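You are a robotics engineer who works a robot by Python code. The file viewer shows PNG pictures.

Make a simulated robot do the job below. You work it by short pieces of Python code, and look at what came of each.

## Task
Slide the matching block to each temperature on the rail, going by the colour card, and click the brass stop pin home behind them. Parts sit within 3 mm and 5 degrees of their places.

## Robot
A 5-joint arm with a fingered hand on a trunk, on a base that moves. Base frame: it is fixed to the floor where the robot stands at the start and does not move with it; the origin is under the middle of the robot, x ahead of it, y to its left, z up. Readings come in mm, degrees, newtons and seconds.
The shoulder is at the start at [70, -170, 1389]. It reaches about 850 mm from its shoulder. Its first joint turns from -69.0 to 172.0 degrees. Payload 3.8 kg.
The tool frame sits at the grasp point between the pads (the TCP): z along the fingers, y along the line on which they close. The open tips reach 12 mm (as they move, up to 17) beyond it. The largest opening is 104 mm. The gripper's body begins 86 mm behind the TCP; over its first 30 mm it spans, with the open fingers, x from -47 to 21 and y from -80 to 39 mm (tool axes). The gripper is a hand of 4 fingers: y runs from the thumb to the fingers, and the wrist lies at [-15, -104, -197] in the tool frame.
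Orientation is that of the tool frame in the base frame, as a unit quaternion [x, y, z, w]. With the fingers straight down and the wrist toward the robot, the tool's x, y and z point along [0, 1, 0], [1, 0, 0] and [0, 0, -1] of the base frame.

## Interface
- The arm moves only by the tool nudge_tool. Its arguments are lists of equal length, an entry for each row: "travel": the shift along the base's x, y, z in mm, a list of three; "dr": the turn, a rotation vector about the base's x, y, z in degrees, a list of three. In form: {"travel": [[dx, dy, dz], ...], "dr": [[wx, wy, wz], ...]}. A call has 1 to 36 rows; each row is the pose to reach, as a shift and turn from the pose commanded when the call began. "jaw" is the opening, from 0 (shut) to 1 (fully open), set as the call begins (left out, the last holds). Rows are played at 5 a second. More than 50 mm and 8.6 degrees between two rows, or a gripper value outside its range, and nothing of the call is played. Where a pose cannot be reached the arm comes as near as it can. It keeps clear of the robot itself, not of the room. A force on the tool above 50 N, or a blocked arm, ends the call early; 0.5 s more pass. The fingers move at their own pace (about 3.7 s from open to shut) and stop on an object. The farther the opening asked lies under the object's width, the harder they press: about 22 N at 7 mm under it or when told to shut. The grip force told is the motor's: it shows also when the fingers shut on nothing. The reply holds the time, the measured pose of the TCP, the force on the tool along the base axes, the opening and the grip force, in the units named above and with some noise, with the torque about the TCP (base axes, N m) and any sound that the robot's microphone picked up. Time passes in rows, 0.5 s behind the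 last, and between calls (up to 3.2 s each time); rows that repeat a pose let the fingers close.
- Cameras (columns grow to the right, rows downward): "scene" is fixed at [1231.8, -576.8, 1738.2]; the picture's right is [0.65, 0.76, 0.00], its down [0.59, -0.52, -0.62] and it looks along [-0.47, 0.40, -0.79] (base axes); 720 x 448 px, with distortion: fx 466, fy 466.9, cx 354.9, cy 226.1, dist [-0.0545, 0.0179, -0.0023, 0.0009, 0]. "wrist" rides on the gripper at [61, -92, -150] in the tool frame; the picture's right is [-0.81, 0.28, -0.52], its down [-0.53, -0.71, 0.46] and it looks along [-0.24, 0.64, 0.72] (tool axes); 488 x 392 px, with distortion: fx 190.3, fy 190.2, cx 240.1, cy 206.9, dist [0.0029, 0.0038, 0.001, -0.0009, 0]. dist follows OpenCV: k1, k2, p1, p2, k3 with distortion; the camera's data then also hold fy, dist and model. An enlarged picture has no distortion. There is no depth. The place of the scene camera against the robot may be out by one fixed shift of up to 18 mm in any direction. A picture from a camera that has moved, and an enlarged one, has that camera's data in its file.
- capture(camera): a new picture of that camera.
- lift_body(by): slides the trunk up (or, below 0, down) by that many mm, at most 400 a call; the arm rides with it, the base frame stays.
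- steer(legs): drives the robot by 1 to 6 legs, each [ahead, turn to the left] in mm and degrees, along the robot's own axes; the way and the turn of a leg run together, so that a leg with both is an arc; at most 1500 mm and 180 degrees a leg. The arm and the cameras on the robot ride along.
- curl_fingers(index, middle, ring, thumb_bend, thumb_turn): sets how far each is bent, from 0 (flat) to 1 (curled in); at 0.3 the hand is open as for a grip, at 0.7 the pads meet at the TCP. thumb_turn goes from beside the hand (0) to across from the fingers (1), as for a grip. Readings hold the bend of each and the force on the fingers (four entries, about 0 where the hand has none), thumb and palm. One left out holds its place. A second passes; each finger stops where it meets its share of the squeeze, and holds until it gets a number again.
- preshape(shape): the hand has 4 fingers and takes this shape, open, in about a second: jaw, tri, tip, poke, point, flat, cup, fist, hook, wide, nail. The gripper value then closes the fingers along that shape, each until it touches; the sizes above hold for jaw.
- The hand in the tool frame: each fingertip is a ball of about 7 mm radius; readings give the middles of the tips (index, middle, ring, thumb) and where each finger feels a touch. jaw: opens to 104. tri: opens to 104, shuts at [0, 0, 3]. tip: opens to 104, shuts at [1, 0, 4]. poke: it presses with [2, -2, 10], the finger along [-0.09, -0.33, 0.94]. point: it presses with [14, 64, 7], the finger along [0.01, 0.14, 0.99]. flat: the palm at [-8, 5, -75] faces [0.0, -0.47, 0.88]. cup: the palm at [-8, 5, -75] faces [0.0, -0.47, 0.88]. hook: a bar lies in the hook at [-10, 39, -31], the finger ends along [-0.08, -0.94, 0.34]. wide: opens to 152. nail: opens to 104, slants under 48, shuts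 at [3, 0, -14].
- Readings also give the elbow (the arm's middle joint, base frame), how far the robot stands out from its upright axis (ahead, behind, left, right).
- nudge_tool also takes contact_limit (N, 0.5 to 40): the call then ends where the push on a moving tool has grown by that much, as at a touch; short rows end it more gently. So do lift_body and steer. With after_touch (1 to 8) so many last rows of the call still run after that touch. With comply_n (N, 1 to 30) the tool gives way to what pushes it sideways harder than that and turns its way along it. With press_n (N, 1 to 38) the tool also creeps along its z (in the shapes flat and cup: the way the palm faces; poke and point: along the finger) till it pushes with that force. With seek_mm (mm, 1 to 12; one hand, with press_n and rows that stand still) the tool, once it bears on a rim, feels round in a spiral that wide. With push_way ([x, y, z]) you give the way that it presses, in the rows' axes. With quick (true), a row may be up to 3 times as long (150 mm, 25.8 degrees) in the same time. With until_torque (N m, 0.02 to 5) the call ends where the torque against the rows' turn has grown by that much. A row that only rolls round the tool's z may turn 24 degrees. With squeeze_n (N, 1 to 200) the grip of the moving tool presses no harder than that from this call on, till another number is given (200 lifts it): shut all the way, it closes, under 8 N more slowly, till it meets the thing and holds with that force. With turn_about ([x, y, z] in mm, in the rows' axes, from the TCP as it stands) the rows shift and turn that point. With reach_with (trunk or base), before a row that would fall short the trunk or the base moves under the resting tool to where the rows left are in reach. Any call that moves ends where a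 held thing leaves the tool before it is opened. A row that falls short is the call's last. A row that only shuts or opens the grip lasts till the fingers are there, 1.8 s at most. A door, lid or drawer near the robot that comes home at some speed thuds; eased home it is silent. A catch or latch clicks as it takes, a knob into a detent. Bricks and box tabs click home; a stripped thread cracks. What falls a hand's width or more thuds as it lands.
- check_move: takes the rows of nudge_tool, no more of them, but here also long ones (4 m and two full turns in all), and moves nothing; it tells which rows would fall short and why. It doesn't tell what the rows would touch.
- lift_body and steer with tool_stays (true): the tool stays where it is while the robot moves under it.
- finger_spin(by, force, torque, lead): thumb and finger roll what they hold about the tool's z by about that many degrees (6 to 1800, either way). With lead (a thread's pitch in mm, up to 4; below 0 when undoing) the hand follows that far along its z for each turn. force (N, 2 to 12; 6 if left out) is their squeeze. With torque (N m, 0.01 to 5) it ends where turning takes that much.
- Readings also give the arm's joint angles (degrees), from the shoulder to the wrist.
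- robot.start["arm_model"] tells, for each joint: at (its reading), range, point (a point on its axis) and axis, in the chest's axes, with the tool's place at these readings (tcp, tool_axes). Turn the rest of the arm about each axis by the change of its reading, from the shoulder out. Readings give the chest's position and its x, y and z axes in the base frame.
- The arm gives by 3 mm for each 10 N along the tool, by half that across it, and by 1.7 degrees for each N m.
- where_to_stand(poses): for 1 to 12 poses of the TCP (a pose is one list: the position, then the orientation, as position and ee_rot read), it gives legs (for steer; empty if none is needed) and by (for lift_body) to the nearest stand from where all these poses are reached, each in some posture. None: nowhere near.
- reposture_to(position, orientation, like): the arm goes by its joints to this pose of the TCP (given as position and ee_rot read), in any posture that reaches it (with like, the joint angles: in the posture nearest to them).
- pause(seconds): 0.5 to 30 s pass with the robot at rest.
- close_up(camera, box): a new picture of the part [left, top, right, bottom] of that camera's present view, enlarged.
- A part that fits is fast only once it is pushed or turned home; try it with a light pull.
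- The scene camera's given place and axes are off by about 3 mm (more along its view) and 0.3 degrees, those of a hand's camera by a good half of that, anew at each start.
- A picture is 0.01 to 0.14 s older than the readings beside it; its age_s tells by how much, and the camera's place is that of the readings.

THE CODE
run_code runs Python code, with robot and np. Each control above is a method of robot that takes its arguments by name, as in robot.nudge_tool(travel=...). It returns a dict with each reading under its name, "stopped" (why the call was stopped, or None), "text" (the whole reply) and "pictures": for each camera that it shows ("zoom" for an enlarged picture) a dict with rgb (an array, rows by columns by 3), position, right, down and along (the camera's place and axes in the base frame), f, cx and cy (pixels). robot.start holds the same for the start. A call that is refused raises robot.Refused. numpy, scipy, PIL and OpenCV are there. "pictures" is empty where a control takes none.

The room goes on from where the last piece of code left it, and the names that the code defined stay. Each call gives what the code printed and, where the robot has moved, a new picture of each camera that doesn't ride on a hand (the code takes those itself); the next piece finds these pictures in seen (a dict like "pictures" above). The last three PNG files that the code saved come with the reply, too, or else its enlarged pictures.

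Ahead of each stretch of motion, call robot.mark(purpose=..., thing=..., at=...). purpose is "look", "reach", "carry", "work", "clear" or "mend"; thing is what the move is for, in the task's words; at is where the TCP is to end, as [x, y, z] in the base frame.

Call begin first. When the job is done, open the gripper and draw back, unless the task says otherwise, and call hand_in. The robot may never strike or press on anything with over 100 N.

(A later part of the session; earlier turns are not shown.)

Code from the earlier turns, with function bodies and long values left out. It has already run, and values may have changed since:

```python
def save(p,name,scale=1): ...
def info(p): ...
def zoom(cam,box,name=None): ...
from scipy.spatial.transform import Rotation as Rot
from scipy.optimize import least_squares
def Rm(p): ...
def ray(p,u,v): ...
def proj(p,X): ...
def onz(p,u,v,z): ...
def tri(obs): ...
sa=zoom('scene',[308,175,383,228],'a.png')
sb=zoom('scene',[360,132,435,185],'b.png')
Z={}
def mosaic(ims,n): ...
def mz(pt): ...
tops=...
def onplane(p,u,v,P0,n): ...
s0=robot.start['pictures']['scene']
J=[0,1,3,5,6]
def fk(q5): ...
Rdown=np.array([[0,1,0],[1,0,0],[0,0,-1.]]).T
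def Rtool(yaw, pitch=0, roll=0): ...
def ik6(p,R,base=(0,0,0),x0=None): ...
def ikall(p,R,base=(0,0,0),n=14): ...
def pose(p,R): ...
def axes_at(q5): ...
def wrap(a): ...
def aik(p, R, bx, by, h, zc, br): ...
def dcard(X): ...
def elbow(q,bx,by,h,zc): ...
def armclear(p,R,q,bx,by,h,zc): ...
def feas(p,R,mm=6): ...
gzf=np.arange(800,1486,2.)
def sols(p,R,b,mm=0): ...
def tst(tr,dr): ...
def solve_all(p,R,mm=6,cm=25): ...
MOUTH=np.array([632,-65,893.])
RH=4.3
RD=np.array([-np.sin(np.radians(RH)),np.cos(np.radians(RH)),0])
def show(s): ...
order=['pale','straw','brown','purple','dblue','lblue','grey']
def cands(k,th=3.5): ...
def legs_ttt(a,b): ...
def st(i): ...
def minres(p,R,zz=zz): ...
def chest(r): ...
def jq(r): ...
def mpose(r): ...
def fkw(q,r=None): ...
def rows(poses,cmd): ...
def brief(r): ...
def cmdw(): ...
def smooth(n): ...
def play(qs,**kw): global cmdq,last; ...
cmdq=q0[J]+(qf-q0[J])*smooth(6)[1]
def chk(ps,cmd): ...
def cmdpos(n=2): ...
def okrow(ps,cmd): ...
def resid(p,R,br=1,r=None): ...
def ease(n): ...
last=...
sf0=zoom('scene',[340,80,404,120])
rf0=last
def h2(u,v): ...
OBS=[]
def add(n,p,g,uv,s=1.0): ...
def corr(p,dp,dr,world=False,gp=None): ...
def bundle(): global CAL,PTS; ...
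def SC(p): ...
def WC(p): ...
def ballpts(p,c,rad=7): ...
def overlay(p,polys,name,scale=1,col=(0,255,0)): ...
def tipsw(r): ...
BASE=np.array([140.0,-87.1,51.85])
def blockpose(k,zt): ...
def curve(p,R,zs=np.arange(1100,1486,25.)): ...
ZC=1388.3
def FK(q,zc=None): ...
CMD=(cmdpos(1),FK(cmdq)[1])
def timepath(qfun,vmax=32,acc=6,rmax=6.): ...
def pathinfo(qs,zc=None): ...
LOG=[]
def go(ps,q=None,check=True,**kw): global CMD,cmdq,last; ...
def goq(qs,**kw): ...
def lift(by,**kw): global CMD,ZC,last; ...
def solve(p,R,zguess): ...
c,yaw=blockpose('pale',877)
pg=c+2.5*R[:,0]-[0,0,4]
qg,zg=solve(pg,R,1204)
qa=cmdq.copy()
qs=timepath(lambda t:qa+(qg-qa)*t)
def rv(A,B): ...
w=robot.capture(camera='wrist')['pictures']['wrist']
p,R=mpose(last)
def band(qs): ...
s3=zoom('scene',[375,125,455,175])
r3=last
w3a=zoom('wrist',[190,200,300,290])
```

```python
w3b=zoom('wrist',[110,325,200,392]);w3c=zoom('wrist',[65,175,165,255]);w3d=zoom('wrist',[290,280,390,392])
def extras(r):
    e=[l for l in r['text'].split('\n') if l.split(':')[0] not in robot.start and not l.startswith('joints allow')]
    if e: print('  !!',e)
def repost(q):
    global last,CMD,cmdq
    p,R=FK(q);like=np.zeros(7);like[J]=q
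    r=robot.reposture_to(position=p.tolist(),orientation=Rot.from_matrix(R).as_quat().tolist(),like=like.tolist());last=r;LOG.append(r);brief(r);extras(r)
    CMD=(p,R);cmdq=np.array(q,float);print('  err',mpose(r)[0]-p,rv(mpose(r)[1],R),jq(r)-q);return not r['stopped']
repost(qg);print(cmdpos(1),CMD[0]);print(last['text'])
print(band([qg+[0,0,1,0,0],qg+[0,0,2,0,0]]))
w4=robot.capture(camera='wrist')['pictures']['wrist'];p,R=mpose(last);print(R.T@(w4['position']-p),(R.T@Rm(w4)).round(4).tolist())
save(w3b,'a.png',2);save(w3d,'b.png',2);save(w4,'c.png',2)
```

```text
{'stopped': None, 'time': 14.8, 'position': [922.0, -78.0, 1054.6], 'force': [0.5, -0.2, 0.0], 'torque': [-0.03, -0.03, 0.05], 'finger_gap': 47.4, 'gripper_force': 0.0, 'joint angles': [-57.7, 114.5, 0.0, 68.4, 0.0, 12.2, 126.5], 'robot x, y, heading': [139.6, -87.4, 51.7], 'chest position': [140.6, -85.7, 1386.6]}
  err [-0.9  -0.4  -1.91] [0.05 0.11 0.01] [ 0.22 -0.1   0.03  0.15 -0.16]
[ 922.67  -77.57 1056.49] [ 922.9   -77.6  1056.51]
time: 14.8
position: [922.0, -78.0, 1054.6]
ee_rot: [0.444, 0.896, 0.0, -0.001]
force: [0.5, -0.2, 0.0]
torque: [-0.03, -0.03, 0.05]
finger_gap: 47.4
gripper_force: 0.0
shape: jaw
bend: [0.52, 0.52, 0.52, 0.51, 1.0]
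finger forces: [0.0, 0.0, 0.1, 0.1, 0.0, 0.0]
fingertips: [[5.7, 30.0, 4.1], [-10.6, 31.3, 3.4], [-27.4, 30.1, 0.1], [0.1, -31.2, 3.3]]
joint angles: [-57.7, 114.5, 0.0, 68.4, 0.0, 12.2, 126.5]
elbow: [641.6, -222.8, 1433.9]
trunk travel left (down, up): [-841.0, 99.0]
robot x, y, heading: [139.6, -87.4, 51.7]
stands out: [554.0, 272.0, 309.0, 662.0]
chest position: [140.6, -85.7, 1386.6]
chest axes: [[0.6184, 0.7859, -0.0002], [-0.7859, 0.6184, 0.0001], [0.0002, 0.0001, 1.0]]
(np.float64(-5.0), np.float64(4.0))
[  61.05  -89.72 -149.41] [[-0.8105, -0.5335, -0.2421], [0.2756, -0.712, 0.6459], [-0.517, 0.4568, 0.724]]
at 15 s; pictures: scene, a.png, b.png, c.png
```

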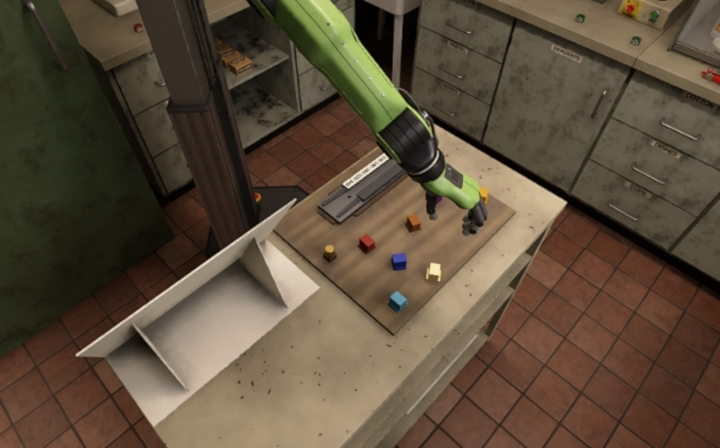

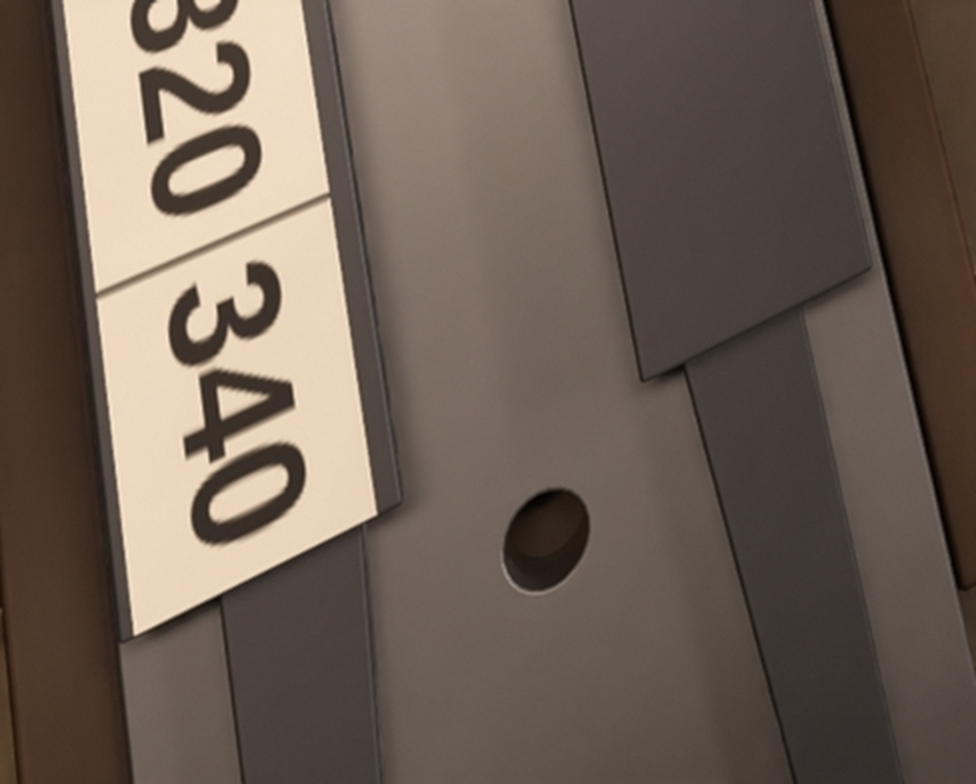

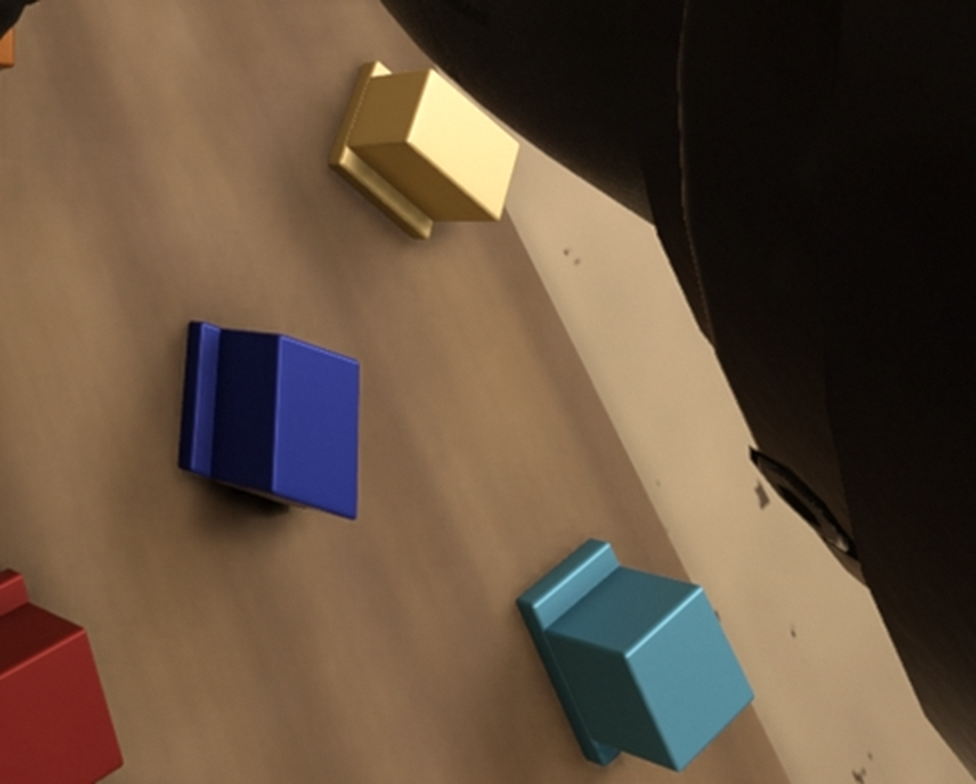

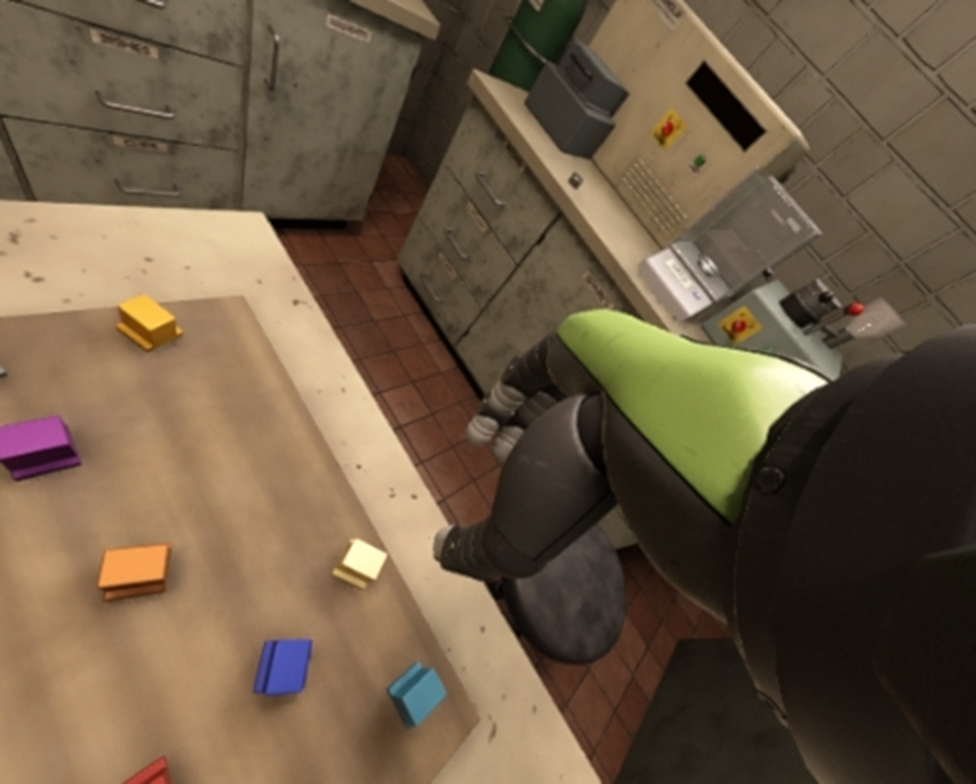

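```python
print(CMD[1].T@(w4['position']-CMD[0]),(CMD[1].T@Rm(w4)).round(4).tolist())
w4a=zoom('wrist',[115,262,245,368]);save(w4a,'a.png',2)
w4b=zoom('wrist',[0,135,135,245]);save(w4b,'b.png',2)
s4=zoom('scene',[415,185,495,240]);r4=last;overlay(SC(s4),[ballpts(s4,t) for t in tipsw(last)],'c.png',1.5)
```

```text
[  60.98  -90.54 -147.71] [[-0.8113, -0.5328, -0.2406], [0.2763, -0.7123, 0.6452], [-0.5152, 0.457, 0.7251]]
at 15 s; pictures: a.png, b.png, c.png
```

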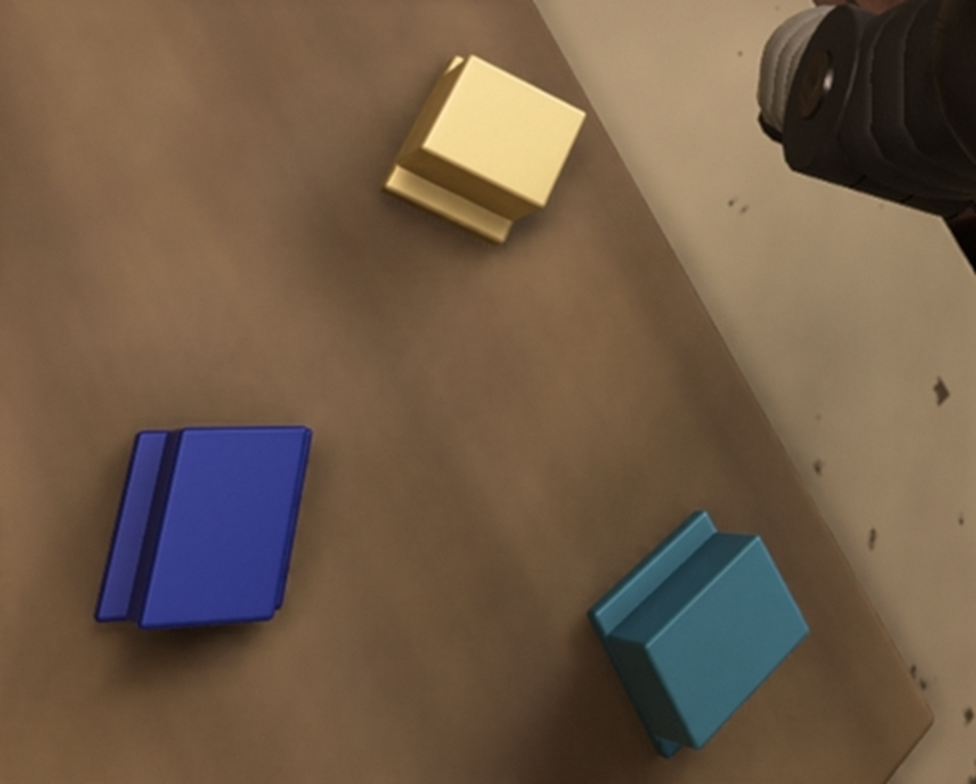

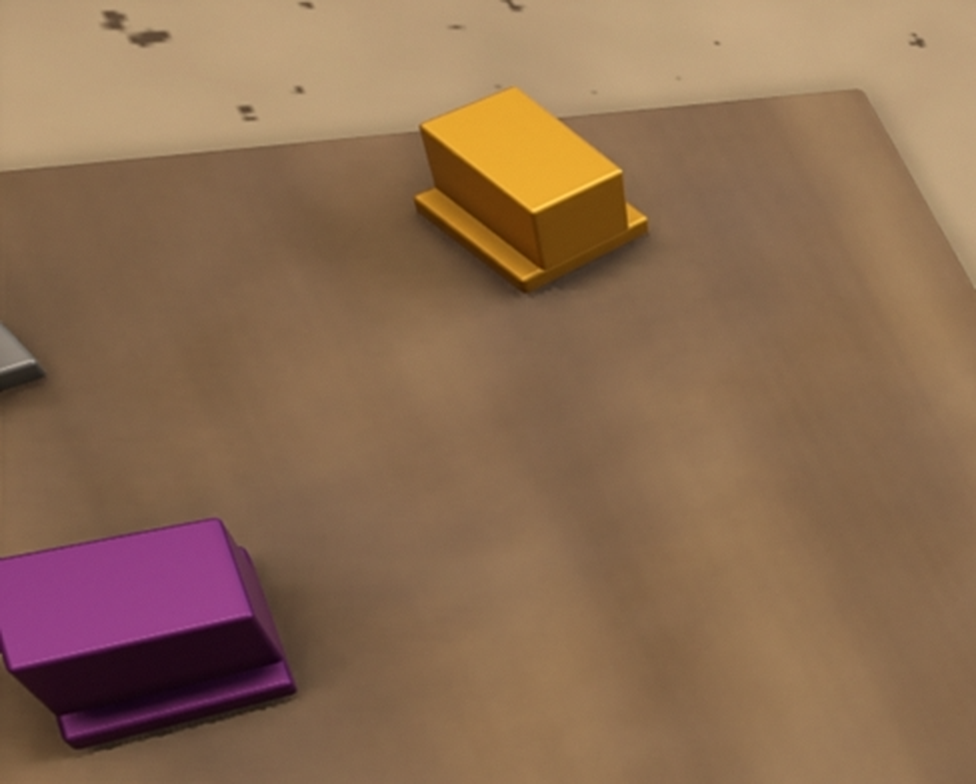

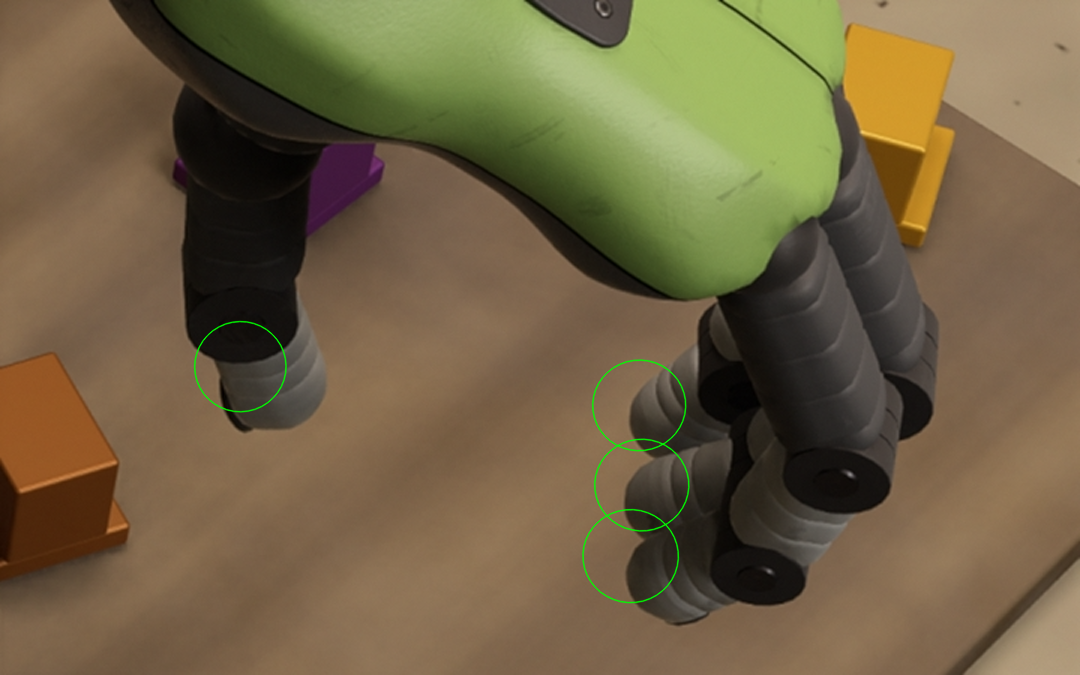

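```python
for k in ('pale','dblue','lblue','straw','purple'):
    for i,a in enumerate(tops[k]): add(f'{k}{i}',Z[k],'s',mz(a),1.5)
def addtop(k,p,g,pts):
    P=np.array([onz(SC(Z[k]),*mz(q),877) for q in tops[k]]);uv=proj(p,P);pts=np.array([h2(*t) for t in pts])
    for t in pts:
        i=np.argmin(np.linalg.norm(uv-t,axis=1));add(f'{k}{i}',p,g,t,0.8)
addtop('pale',w3d,2,[(431,68),(520,143),(499,221),(406,142)]);addtop('dblue',w3d,2,[(279,335),(359,361),(356,520),(273,492)]);addtop('lblue',w3d,2,[(698,585),(754,699),(678,772),(626,656)])
addtop('purple',w3a,2,[(311,191),(337,289),(467,264)])
add('red2',w3d,2,h2(82,629));add('red3',w3d,2,h2(123,767))
for n,c in [('hole',(546,540)),('lipLi',(401,501)),('lipRi',(642,381)),('lipRo',(871,266)),('lblo',(134,636)),('lbli',(378,513)),('lbl2o',(97,297)),('lbl2i',(330,195))]: add(n,w3b,2,h2(*c),0.8)
addtop('pale',w4a,3,[(470,54),(586,113),(542,208),(422,149)]);addtop('dblue',w4a,3,[(183,428),(309,426),(272,621),(139,628)]);addtop('lblue',w4a,3,[(758,535),(809,630),(697,749),(646,646)])
addtop('straw',w4b,3,[(515,87),(623,172),(534,213),(419,126)]);addtop('purple',w4b,3,[(219,518),(251,616),(12,670)])
add('bc3',w4a,3,h2(934,720),2)
from collections import Counter
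cn_=Counter(o[0] for o in OBS);OBS=[o for o in OBS if cn_[o[0]]>1]
def h15(u,v): return ((u+.5)/1.5-.5,(v+.5)/1.5-.5)
TIPS=[(sf0,tipsw(rf0),[(690,591),(651,512),(622,415),(232,470)]),(s3,tipsw(r3),[(624,503),(600,430),(587,350),(241,374)]),(s4,tipsw(r4),[(674,576),(672,502),(677,414),(279,383)])]
CAMT=np.array([61,-91.5,-149.6]);CAMR=Rot.from_matrix([[-0.811,-0.5325,-0.2425],[0.275,-0.7128,0.6452],[-0.5165,0.4566,0.7244]]).as_matrix()
wt=dict(w3a);wt['position']=CAMT;wt['right'],wt['down'],wt['along']=CAMR.T
def bundle(usetips=True,verbose=True):
    global CAL,PTS
    names=sorted({o[0] for o in OBS});G=sorted({o[2] for o in OBS if o[2]!='s'})
    X0=np.array([tri([(o[1],o[3],o[4]) for o in OBS if o[0]==n])[0] for n in names]);ng=12+6*len(G)
    pics={}
    for n,p,g,u,v,s in OBS: pics.setdefault(id(p),(p,g,[]))[2].append((names.index(n),u,v,s))
    pics=[(p,g,np.array(a)) for p,g,a in pics.values()]
    def f(x):
        X=x[ng:].reshape(-1,3);r=[]
        for p,g,a in pics:
            q=corr(p,x[:3],x[3:6],True) if g=='s' else corr(p,x[6:9],x[9:12],False,x[12+6*G.index(g):18+6*G.index(g)])
            r+=list(((proj(q,X[a[:,0].astype(int)])-a[:,1:3])/a[:,3:]).ravel())
        t=[]
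        for p,T,uv in TIPS: t+=list((proj(corr(p,x[:3],x[3:6],True),T)-[h15(*a) for a in uv]).mean(0)*1000/p['f']/1.2)
        t+=list((proj(corr(wt,x[6:9],x[9:12]),np.array(r3['fingertips'])[[0,1,3]])-[h2(438,142),h2(549,210),h2(312,622)]).mean(0)*195/wt['f']/0.7)
        f.t=np.array(t)
        return np.r_[r,f.t*usetips,x[:3]/9,x[3:6]/.3,x[6:9]/1.7,x[9:12]/.17,x[12:ng]/np.tile([1.]*3+[.08]*3,len(G))]
    s=least_squares(f,np.r_[np.zeros(ng),X0.ravel()],loss='soft_l1',f_scale=1.5);f(s.x)
    CAL=s.x[:ng];PTS=dict(zip(names,s.x[ng:].reshape(-1,3)));sd=np.sqrt(np.diag(np.linalg.inv(s.jac.T@s.jac)))
    print('scene',CAL[:6],'wrist',CAL[6:12],'rms',np.sqrt(np.mean(s.fun[:2*len(OBS)]**2)),'tips',f.t);print(CAL[12:].reshape(-1,6))
    for n,e in zip(names,sd[ng:].reshape(-1,3)):
        if verbose or n in('hole','pale0'): print(n,PTS[n],e)
bundle(False,False);bundle()
```

```text
scene [-7.27  3.11 -0.92 -0.09 -0.17 -0.04] wrist [ 1.5   0.91 -0.31 -0.05 -0.15 -0.04] rms 0.49775871273134414 tips [-3.25 -1.44 -2.35 -1.26 -4.65 -0.62 -1.51  2.51]
[[-0.42 -0.05 -0.2  -0.01  0.01  0.02]
 [ 0.06  0.13 -0.01  0.01  0.   -0.  ]
 [ 0.71 -0.35 -0.33 -0.03  0.    0.07]
 [-0.23  0.23  0.58  0.04  0.01 -0.07]]
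hole [631.25 -76.58 863.98] [1.64 1.43 2.32]
pale0 [905.51 -74.25 877.4 ] [2.28 1.74 2.29]
scene [-11.46   2.17  -4.48  -0.02  -0.09  -0.09] wrist [ 0.67  2.26 -1.76 -0.1  -0.2   0.04] rms 0.498868802938223 tips [-1.17 -0.73  0.23 -0.37 -0.93  0.66  0.04 -0.07]
[[ 0.01 -0.57 -0.19 -0.03 -0.   -0.  ]
 [-0.23  0.44  0.02  0.03  0.02 -0.  ]
 [ 0.24 -0.45 -0.25 -0.03  0.01  0.07]
 [-1.03 -0.35  0.62  0.03  0.04 -0.06]]
bc1 [528.67 181.42 850.13] [1.06 1.21 1.76]
bc3 [ 961.06 -243.86  849.45] [1.31 1.19 1.63]
dblue0 [ 845.82 -100.26  878.7 ] [0.87 0.88 1.21]
dblue1 [ 863.97 -111.65  878.79] [0.9  0.9  1.22]
dblue2 [ 847.86 -136.57  878.86] [0.88 0.89 1.21]
dblue3 [ 830.02 -125.09  878.87] [0.85 0.87 1.21]
hole [628.71 -77.96 865.49] [0.75 0.75 1.22]
lbl2i [611.06 -37.62 876.81] [0.75 0.75 1.24]
lbl2o [589.07 -39.5  876.3 ] [0.76 0.75 1.24]
lbli [613.46 -67.45 876.71] [0.75 0.74 1.21]
lblo [591.35 -69.38 876.21] [0.75 0.74 1.22]
lblue0 [ 904.28 -202.73  878.22] [0.98 0.99 1.27]
lblue1 [ 903.1  -181.72  878.66] [0.97 0.97 1.26]
lblue2 [ 931.97 -179.56  878.03] [1.02 1.   1.29]
lblue3 [ 933.38 -200.81  878.5 ] [1.03 1.02 1.3 ]
lipLi [615.57 -67.44 875.79] [0.75 0.74 1.25]
lipRi [640.15 -65.64 875.31] [0.75 0.75 1.2 ]
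lipRo [665.6  -63.53 875.34] [0.75 0.75 1.19]
pale0 [901.9  -75.9  878.54] [0.95 0.94 1.25]
pale1 [918.85 -62.81 878.7 ] [0.98 0.96 1.27]
pale2 [936.68 -86.19 878.45] [1.01 0.98 1.28]
pale3 [919.55 -99.26 878.38] [0.98 0.96 1.26]
pin [ 730.3  -222.92  885.93] [0.92 0.88 1.27]
purple0 [751.43  73.86 878.63] [0.84 0.88 1.28]
purple1 [751.05  94.73 879.3 ] [0.88 0.92 1.32]
purple2 [779.99  95.58 878.66] [0.92 1.16 1.65]
purple3 [780.33  74.73 878.3 ] [0.87 0.91 1.29]
red0 [ 748.78 -150.28  878.14] [0.9  0.88 1.36]
red1 [ 749.25 -129.54  878.64] [0.79 0.81 1.17]
red2 [ 778.29 -129.56  878.74] [0.81 0.82 1.17]
red3 [ 778.47 -150.85  879.02] [0.83 0.84 1.18]
stopL [572.67 152.88 883.56] [0.94 1.04 1.49]
straw0 [827.22 184.14 878.24] [1.03 1.4  1.75]
straw1 [846.16 193.77 878.85] [1.05 1.41 1.75]
straw2 [859.66 167.25 879.43] [1.04 1.32 1.66]
straw3 [840.91 157.3  879.64] [1.01 1.29 1.67]
at 15 s; pictures: none, as the robot has not moved
```

```python
ZT=878.6
def lift(by,**kw):
    global last,ZC,CMD
    r=robot.lift_body(by=float(by),**kw);last=r;LOG.append(r);brief(r);extras(r)
    c=cmdpos(1);print('  cmd moved',c-CMD[0],'now',c,r['trunk travel left (down, up)']);ZC+=c[2]-CMD[0][2];CMD=(c,CMD[1]);return not r['stopped']
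c,yaw=blockpose('pale',ZT);R=Rtool(yaw);pg=c+2.5*R[:,0]+0.3*R[:,1]-[0,0,2.5]
qg,zg=solve(pg,R,1204);print(c,yaw,qg,zg)
robot.mark(purpose='reach',thing='pale straw block (200)',at=pg.tolist())
def boxlines(c,yaw,R=None):
    R=Rot.from_euler('z',yaw,degrees=True).as_matrix() if R is None else R
    sq=lambda w,z:np.array([[-w,-15,z],[w,-15,z],[w,15,z],[-w,15,z],[-w,-15,z]])@R.T+c
    return [sq(11,0),sq(16,-22),sq(16,-28)]
def sbox(X,w=40):
    u,v=proj(SC(s0),X)[0];return [u-w,v-w*.625,u+w,v+w*.625]
def look(polys=(),w=40):
    global wl,sl
    wl=zoom('wrist',[175,195,285,285]);sl=zoom('scene',sbox(CMD[0]-[0,0,8],w))
    overlay(WC(wl),polys,'a.png',2);overlay(SC(sl),polys,'b.png',1.5)
if goq([qg]):
    lift(zg-ZC)
    look(boxlines(c,yaw))
```

```text
[919.26 -81.13 878.6 ] 37.179767685411235 [-57.84 114.01  69.68  10.73 126.12] 1213.7969011875514
{'stopped': None, 'time': 15.6, 'position': [917.9, -78.6, 1051.1], 'force': [0.0, 0.0, -0.1], 'torque': [-0.03, -0.02, 0.02], 'finger_gap': 47.4, 'gripper_force': 0.0, 'joint angles': [-57.6, 113.9, 0.0, 69.6, 0.0, 11.0, 125.9], 'robot x, y, heading': [139.6, -87.4, 51.7], 'chest position': [140.7, -86.2, 1386.6]}
{'stopped': None, 'time': 18.1, 'position': [917.9, -78.1, 876.4], 'force': [0.2, 0.0, -0.2], 'torque': [-0.02, 0.05, 0.02], 'finger_gap': 47.4, 'gripper_force': 0.0, 'joint angles': [-57.7, 114.1, 0.0, 69.6, 0.0, 10.9, 126.0], 'robot x, y, heading': [139.6, -87.4, 51.7], 'chest position': [139.1, -86.0, 1213.3]}
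  cmd moved [   0.22   -0.22 -174.46] now [918.15 -79.03 876.36] [-666.0, 274.0]
at 18 s; pictures: scene, a.png, b.png
```

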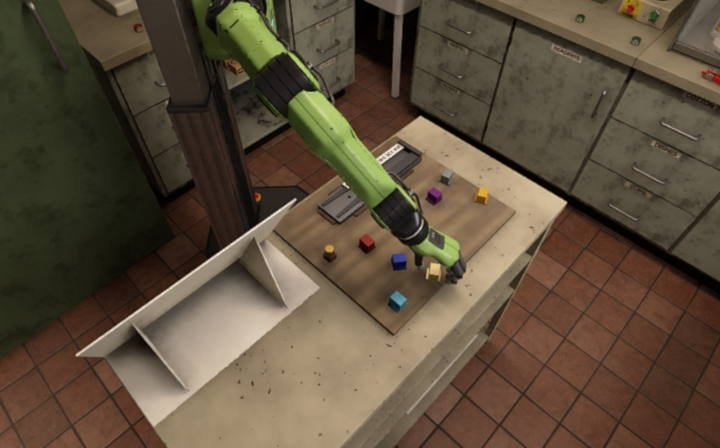

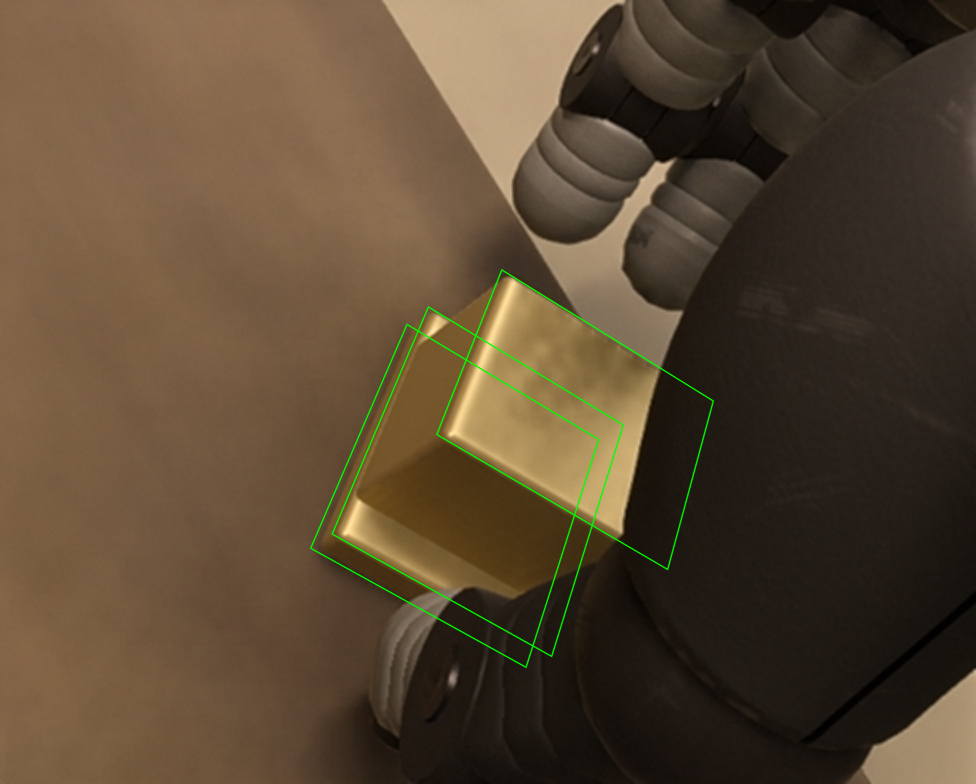

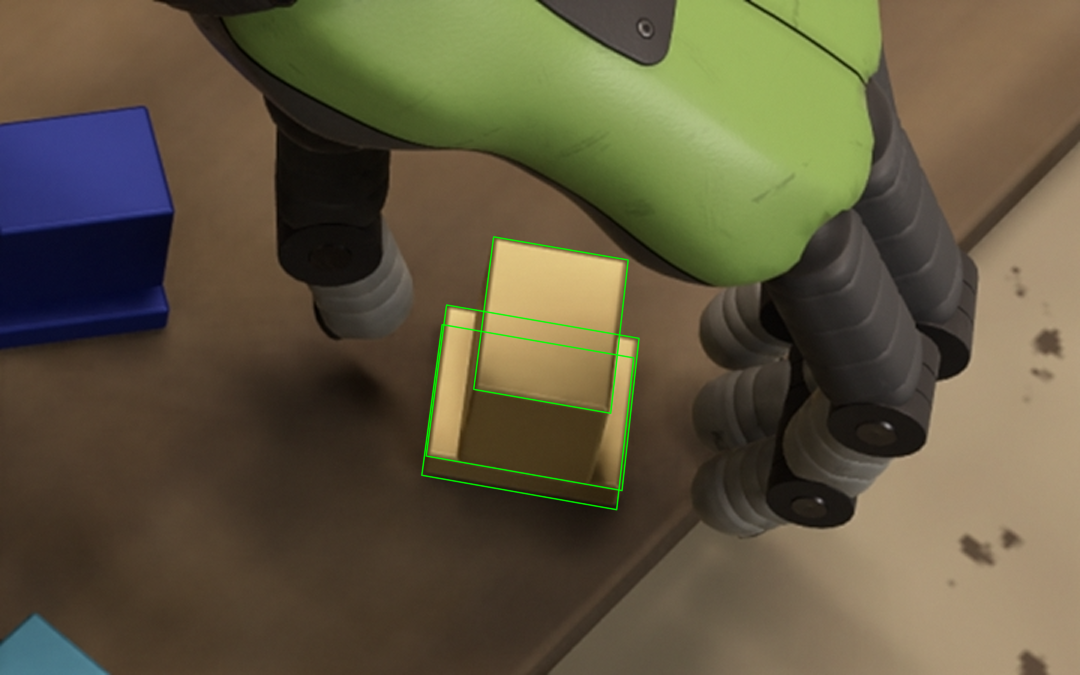

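```python
go([CMD],cmdq,check=False,jaw=0.13,squeeze_n=14);print(last['text'])
look(boxlines(c,yaw))
```

```text
{'stopped': None, 'time': 19.4, 'position': [917.5, -79.6, 875.3], 'force': [0.0, -0.1, 0.2], 'torque': [0.0, -0.04, -0.01], 'finger_gap': 22.0, 'gripper_force': 14.5, 'joint angles': [-57.7, 114.0, 0.0, 69.7, 0.0, 10.8, 125.9], 'robot x, y, heading': [139.6, -87.4, 51.7], 'chest position': [139.3, -86.2, 1213.2]}
  !! ['mean force: [0.04, 0.07, -0.25]', 'touch: [[6.4, 11.4, 2.8], [-10.9, 12.8, 2.9], -, [0.6, -10.0, 2.3]]']
time: 19.4
position: [917.5, -79.6, 875.3]
ee_rot: [0.443, 0.896, 0.001, 0.0]
force: [0.0, -0.1, 0.2]
mean force: [0.04, 0.07, -0.25]
torque: [0.0, -0.04, -0.01]
finger_gap: 22.0
gripper_force: 14.5
shape: jaw
bend: [0.63, 0.63, 0.66, 0.62, 1.0]
finger forces: [6.0, 3.6, 0.0, 0.1, 9.6, 0.1]
fingertips: [[5.7, 17.6, 3.4], [-11.1, 16.6, 3.1], [-26.9, 12.3, 0.1], [-0.8, -14.8, 2.0]]
touch: [[6.4, 11.4, 2.8], [-10.9, 12.8, 2.9], -, [0.6, -10.0, 2.3]]
joint angles: [-57.7, 114.0, 0.0, 69.7, 0.0, 10.8, 125.9]
elbow: [645.3, -223.9, 1257.8]
joints allow a turn about the tool's z of: [0.0, 0.0]
trunk travel left (down, up): [-666.0, 274.0]
robot x, y, heading: [139.6, -87.4, 51.7]
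stands out: [541.0, 272.0, 309.0, 658.0]
chest position: [139.3, -86.2, 1213.2]
chest axes: [[0.6184, 0.7859, 0.0], [-0.7859, 0.6184, 0.0003], [0.0003, -0.0002, 1.0]]
at 19 s; pictures: scene, a.png, b.png
```

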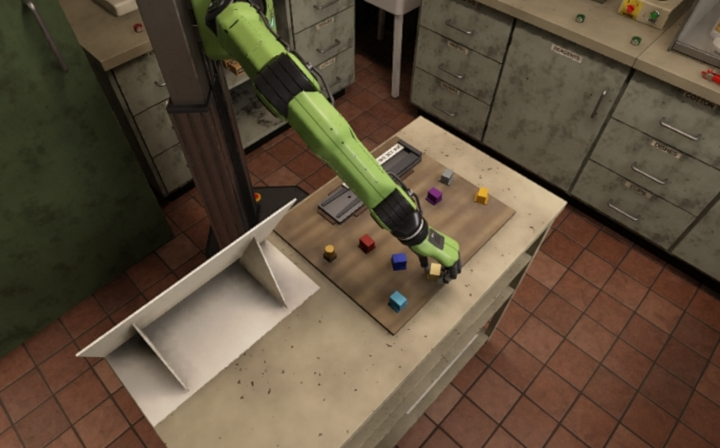

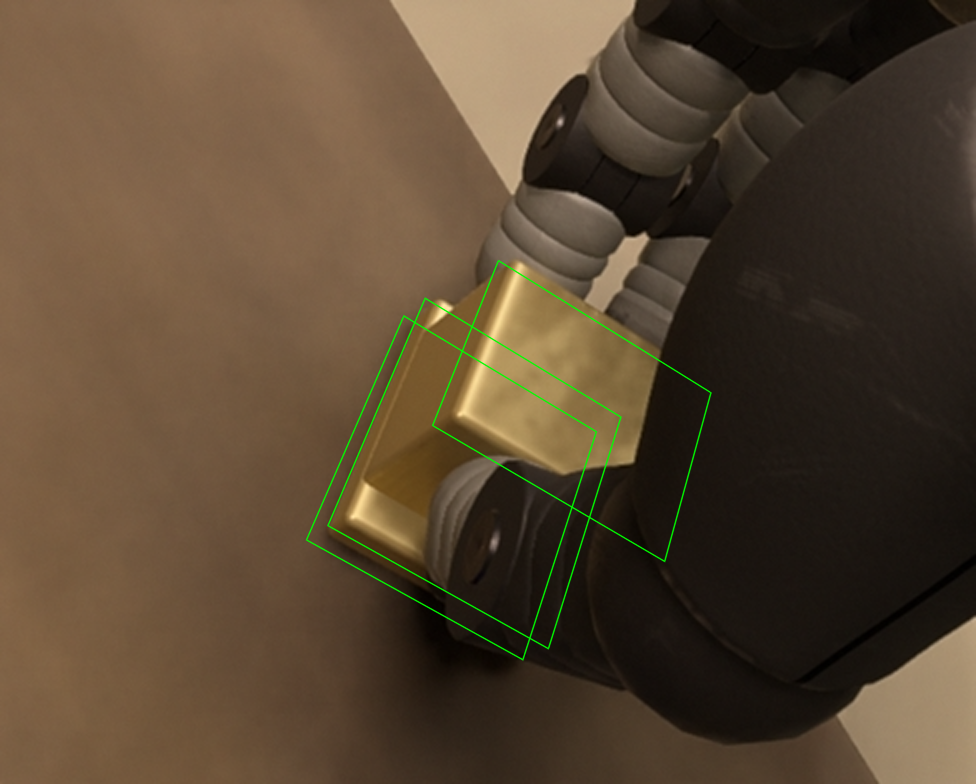

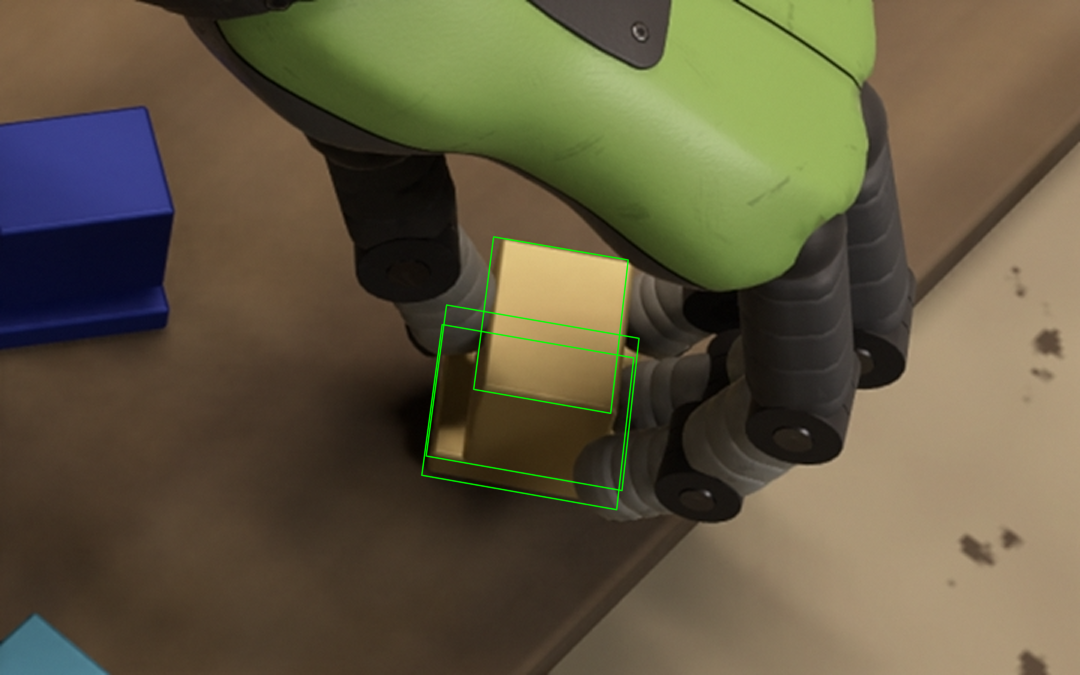

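```python
a=onz(SC(sb),410,131,876.5);b=onz(SC(sb),358,98,876.5);e=onz(SC(sb),475,173,875.6);f_=onz(SC(sb),537,211,875.6)
for P,Q in ((a,PTS['lbli']),(b,PTS['lblo']),(e,PTS['lipRi']),(f_,PTS['lipRo'])): d=P-Q;print(P,np.linalg.norm(d[:2]),np.degrees(np.arctan2(-d[0],d[1])))
print([onz(SC(sa),u,v,871.5) for u,v in [(170,259),(279,342),(374,124),(462,185)]],[onz(SC(sa),u,v,865.6) for u,v in [(122,247),(310,396)]])
RH=4.25;RD=np.array([-np.sin(np.radians(RH)),np.cos(np.radians(RH)),0]);RN=np.array([RD[1],-RD[0],0])
MOUTH=np.array([627.85,-66.5,ZT+15.6])
def onman(cblk,Rb,G,zc,br=0,w=(1,1,1)):
    # block top centre cblk, nominal tool orientation Rb, G = block top centre in tool frame; smallest weighted tool-frame turn that is reachable
    def pr(x):
        R=Rb@Rot.from_rotvec(x,degrees=True).as_matrix();Gm=G+[0,0,20];return cblk+Rb@[0,0,20]-R@Gm,R
    s=least_squares(lambda x:np.r_[x*w,200*aik(*pr(x),*BASE,zc,br)[1]],np.zeros(3))
    p,R=pr(s.x);return aik(p,R,*BASE,zc,br)[0],s.x
G=np.array([-3,1.0,-2.8])
for zc in (1355,1360,1365,1370):
    print(zc)
    for d in (-60,-45,-30,-15,0,15): print('  ',d,*onman(MOUTH+d*RD,Rtool(RH),G,zc))
```

```text
[597.02 141.32 876.5 ] 209.4190736397595 4.501471559368281
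[575.12 139.64 876.5 ] 209.64528213908744 4.437713432187048
[623.55 143.9  875.6 ] 210.19587138202408 4.52750891317079
[648.36 146.28 875.6 ] 210.51133796779826 4.697296508978566
[array([ 612.69, -148.03,  871.5 ]), array([ 656.86, -144.04,  871.5 ]), array([611.15, -70.  , 871.5 ]), array([646.2 , -66.23, 871.5 ])] [array([ 595.87, -152.74,  865.6 ]), array([ 673.81, -147.01,  865.6 ])]
1355
   -60 [-45.9   60.13 125.84 -66.91  97.15] [-0.45  0.09 -0.04]
   -45 [-41.27  54.56 126.07 -69.74  90.36] [-0.77  0.03 -0.  ]
   -30 [-37.03  49.71 126.1  -72.48  84.45] [-0.72 -0.06  0.05]
   -15 [-33.16  45.48 125.91 -74.96  79.35] [-0.38 -0.07  0.05]
   0 [-29.62  41.75 125.55 -77.14  74.93] [ 0.15  0.04 -0.03]
   15 [-26.38  38.43 125.02 -79.01  71.09] [ 0.81  0.29 -0.2 ]
1360
   -60 [-45.02  58.47 124.93 -66.49  95.33] [-0.23  0.04 -0.02]
   -45 [-40.66  53.33 125.15 -69.2   89.05] [-0.49  0.01  0.01]
   -30 [-36.62  48.77 125.16 -71.82  83.51] [-0.41 -0.04  0.03]
   -15 [-32.91  44.75 124.98 -74.2   78.67] [-0.07 -0.01  0.01]
   0 [-29.48  41.17 124.62 -76.3   74.44] [ 0.45  0.13 -0.09]
   15 [-26.32  37.95 124.11 -78.12  70.73] [ 1.09  0.39 -0.27]
1365
   -60 [-44.22  56.95 124.02 -66.02  93.67] [-0.01  0.   -0.  ]
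   -45 [-40.08  52.16 124.22 -68.63  87.82] [-0.21  0.    0.01]
   -30 [-36.23  47.87 124.23 -71.14  82.61] [-0.11 -0.01  0.01]
   -15 [-32.65  44.04 124.05 -73.43  78.01] [ 0.23  0.05 -0.03]
   0 [-29.34  40.59 123.69 -75.47  73.95] [ 0.74  0.21 -0.15]
   15 [-26.25  37.48 123.19 -77.23  70.37] [ 1.37  0.49 -0.33]
1370
   -60 [-43.47  55.54 123.09 -65.52  92.13] [ 0.22 -0.02  0.01]
   -45 [-39.54  51.06 123.28 -68.04  86.66] [ 0.07  0.   -0.  ]
   -30 [-35.85  47.   123.28 -70.45  81.74] [ 0.19  0.02 -0.02]
   -15 [-32.4   43.34 123.1  -72.66  77.36] [ 0.53  0.11 -0.08]
   0 [-29.18  40.02 122.76 -74.63  73.46] [ 1.03  0.3  -0.21]
   15 [-26.17  37.   122.27 -76.35  70.  ] [ 1.64  0.59 -0.4 ]
at 19 s; pictures: none, as the robot has not moved
```

```python
RH=4.55;RD=np.array([-np.sin(np.radians(RH)),np.cos(np.radians(RH)),0]);RN=np.array([RD[1],-RD[0],0])
MOUTH=np.array([628.1,-66.5,ZT+15.6])
def jpath(qa,qb,zc,n=11,v=True):
    qs=[qa+(qb-qa)*t for t in np.linspace(0,1,n)]
    if v: print([FK(q,zc)[0].round().tolist() for q in qs])
    pathinfo([qa+(qb-qa)*t for t in np.linspace(0,1,31)],zc)
ZP=1356
qp,dev=onman(MOUTH-55*RD,Rtool(RH),G,ZP);print(qp,dev)
jpath(cmdq,qp,ZP+45)
```

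```text
[-44.29  58.15 125.67 -67.41  94.5 ] [-0.57  0.08 -0.03]
[[918.0, -79.0, 1064.0], [901.0, -101.0, 1037.0], [879.0, -119.0, 1012.0], [854.0, -131.0, 990.0], [826.0, -140.0, 971.0], [796.0, -143.0, 955.0], [764.0, -143.0, 943.0], [731.0, -140.0, 935.0], [698.0, -134.0, 931.0], [664.0, -127.0, 932.0], [631.0, -118.0, 937.0]]
rows 31 lowest tip 917 clear 58 max tilt 5
at 19 s; pictures: none, as the robot has not moved
```

```python
robot.mark(purpose='carry',thing='pale straw block (200)',at=FK(qp,ZP)[0].tolist())
def raillines():
    zf=MOUTH[2]-28;o=np.array([MOUTH[0],MOUTH[1],zf]);P=lambda s,n,z:o+s*RD+n*RN+[0,0,z];t=np.linspace(0,2*np.pi,25)
    L=[np.array([P(-11.5+4.4*np.cos(a),4.4*np.sin(a),0) for a in t])]
    for sg in (-1,1): L+=[np.array([P(60,sg*12.4,10),P(0,sg*12.4,10),P(0,sg*37.8,10)]),np.array([P(0,sg*17.3,6),P(-80,sg*22.2,6)])]
    return L
def heldlines(): 
    p,R=CMD;return boxlines(p+R@G,0,R@Rdown.T)
if lift(ZP+42-ZC) and repost(qp):
    look(heldlines()+raillines(),48)
    wm=zoom('wrist',[110,180,270,310]);overlay(WC(wm),heldlines()+raillines(),'a.png',2)
```

```text
{'stopped': None, 'time': 22.1, 'position': [918.2, -79.3, 1059.2], 'force': [0.9, -0.2, -1.6], 'torque': [-0.04, 0.04, -0.02], 'finger_gap': 20.8, 'gripper_force': 13.9, 'joint angles': [-57.9, 114.0, 0.0, 69.8, 0.0, 10.6, 126.1], 'robot x, y, heading': [139.6, -87.4, 51.7], 'chest position': [140.8, -86.9, 1398.2]}
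  !! ['touch: [[5.6, 10.3, 2.3], [-10.3, 11.1, 3.3], -, [0.0, -11.1, 2.0]]']
  cmd moved [  0.07  -0.03 184.51] now [ 918.22  -79.06 1060.87] [-850.0, 90.0]
{'stopped': None, 'time': 24.9, 'position': [629.9, -117.7, 935.1], 'force': [1.2, 0.5, -2.1], 'torque': [-0.02, -0.01, -0.03], 'finger_gap': 20.8, 'gripper_force': 13.7, 'joint angles': [-44.6, 58.9, 0.0, 126.0, 0.0, -67.4, 95.2], 'robot x, y, heading': [139.6, -87.4, 51.7], 'chest position': [140.8, -86.6, 1397.4]}
  !! ['touch: [[5.9, 10.8, 3.1], [-10.0, 10.3, 3.3], -, [-0.1, -11.1, 1.6]]']
  err [-1.21  0.64  1.21] [ 0.05 -0.06  0.02] [-0.31  0.75  0.33  0.01  0.7 ]
at 25 s; pictures: scene, b.png, a.png
```

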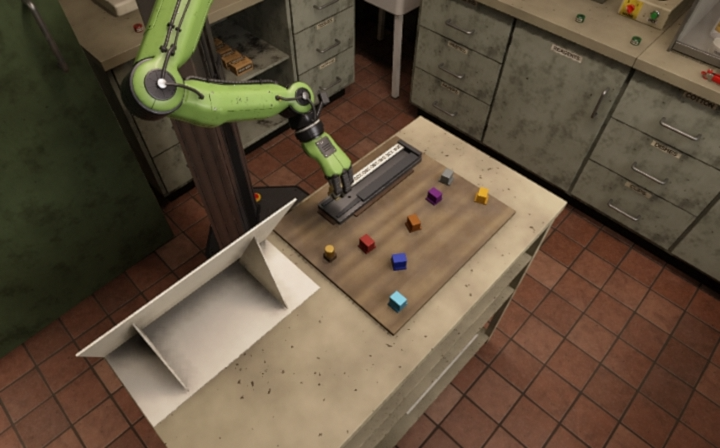

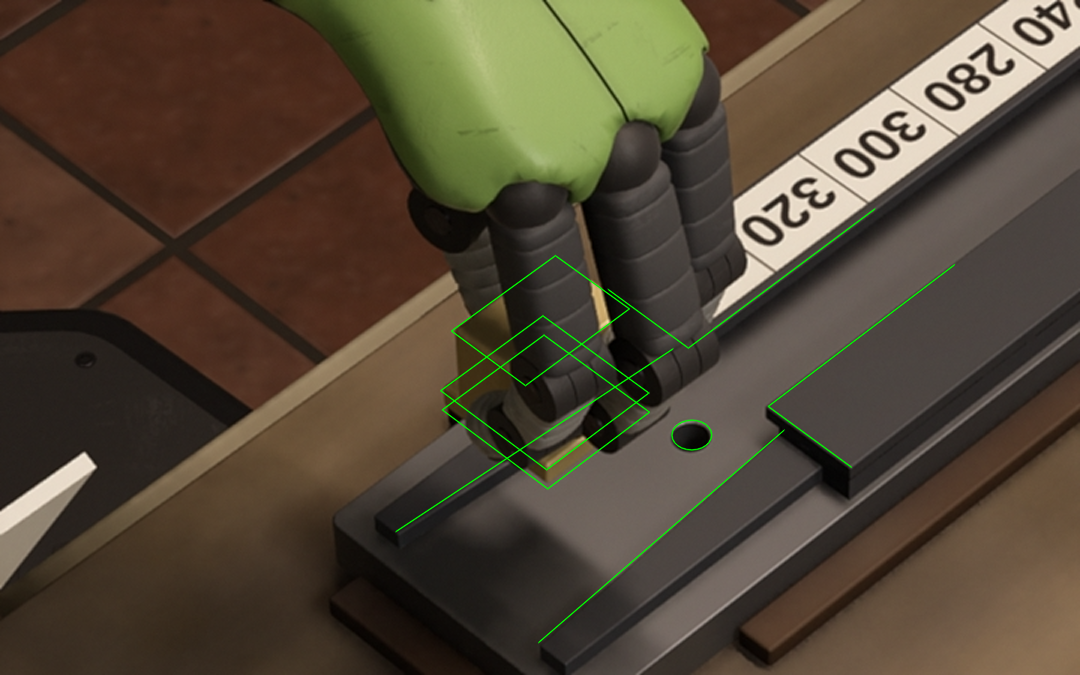

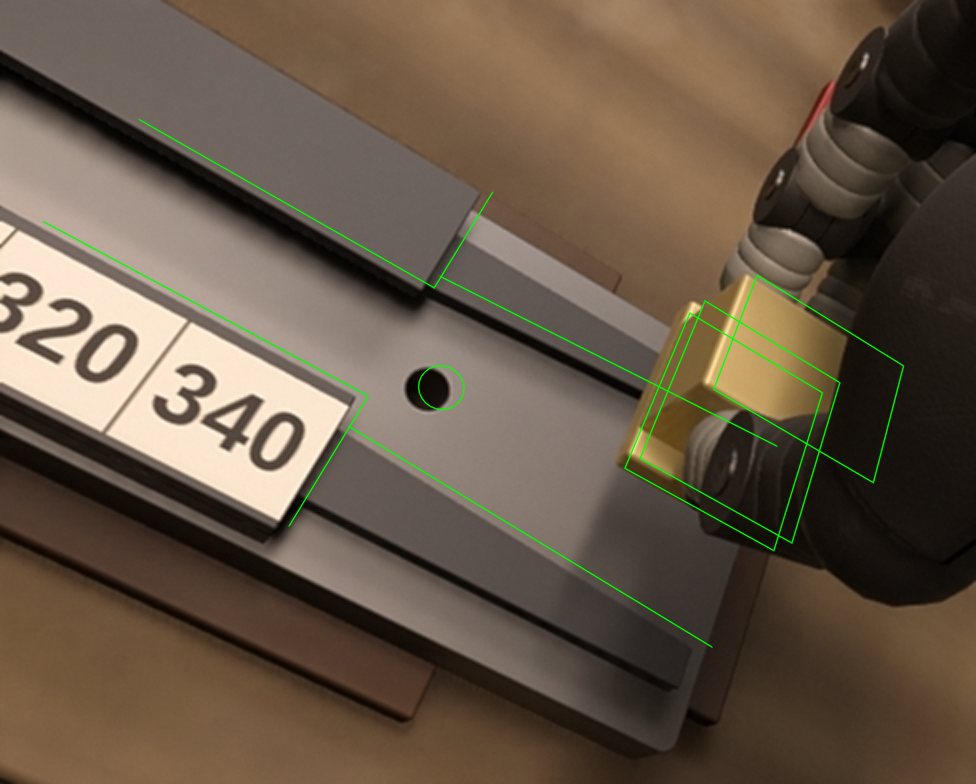

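```python
def WK(p,pose=None):
    P,R=pose or CMD;q=dict(p);q['position']=P+R@CAMT;q['right'],q['down'],q['along']=(R@CAMR).T;return WC(q)
overlay(WK(wm),heldlines()+raillines(),'c.png',2)
def look2(box=(150,195,280,300)):
    global wm,sl
    L=heldlines()+raillines();wm=zoom('wrist',box);sl=zoom('scene',sbox(CMD[0]-[0,0,15],40))
    overlay(WK(wm),L,'a.png',2);overlay(SC(sl),L,'b.png',1.5)
lift(ZP-ZC,contact_limit=6);look2()
```

```text
{'stopped': None, 'time': 28.2, 'position': [632.2, -119.0, 891.3], 'force': [-0.5, 0.8, -1.6], 'torque': [0.01, 0.01, -0.01], 'finger_gap': 20.1, 'gripper_force': 14.4, 'joint angles': [-44.3, 58.1, 0.0, 125.6, 0.0, -67.1, 94.4], 'robot x, y, heading': [139.6, -87.4, 51.7], 'chest position': [139.8, -87.3, 1356.4]}
  !! ['touch: [[5.6, 11.3, 3.4], [-11.6, 10.8, 3.1], -, [1.4, -11.1, 1.6]]']
  cmd moved [ -0.11  -0.16 -42.36] now [ 631.01 -118.5   891.53] [-808.0, 132.0]
at 28 s; pictures: scene, c.png, a.png, b.png
```

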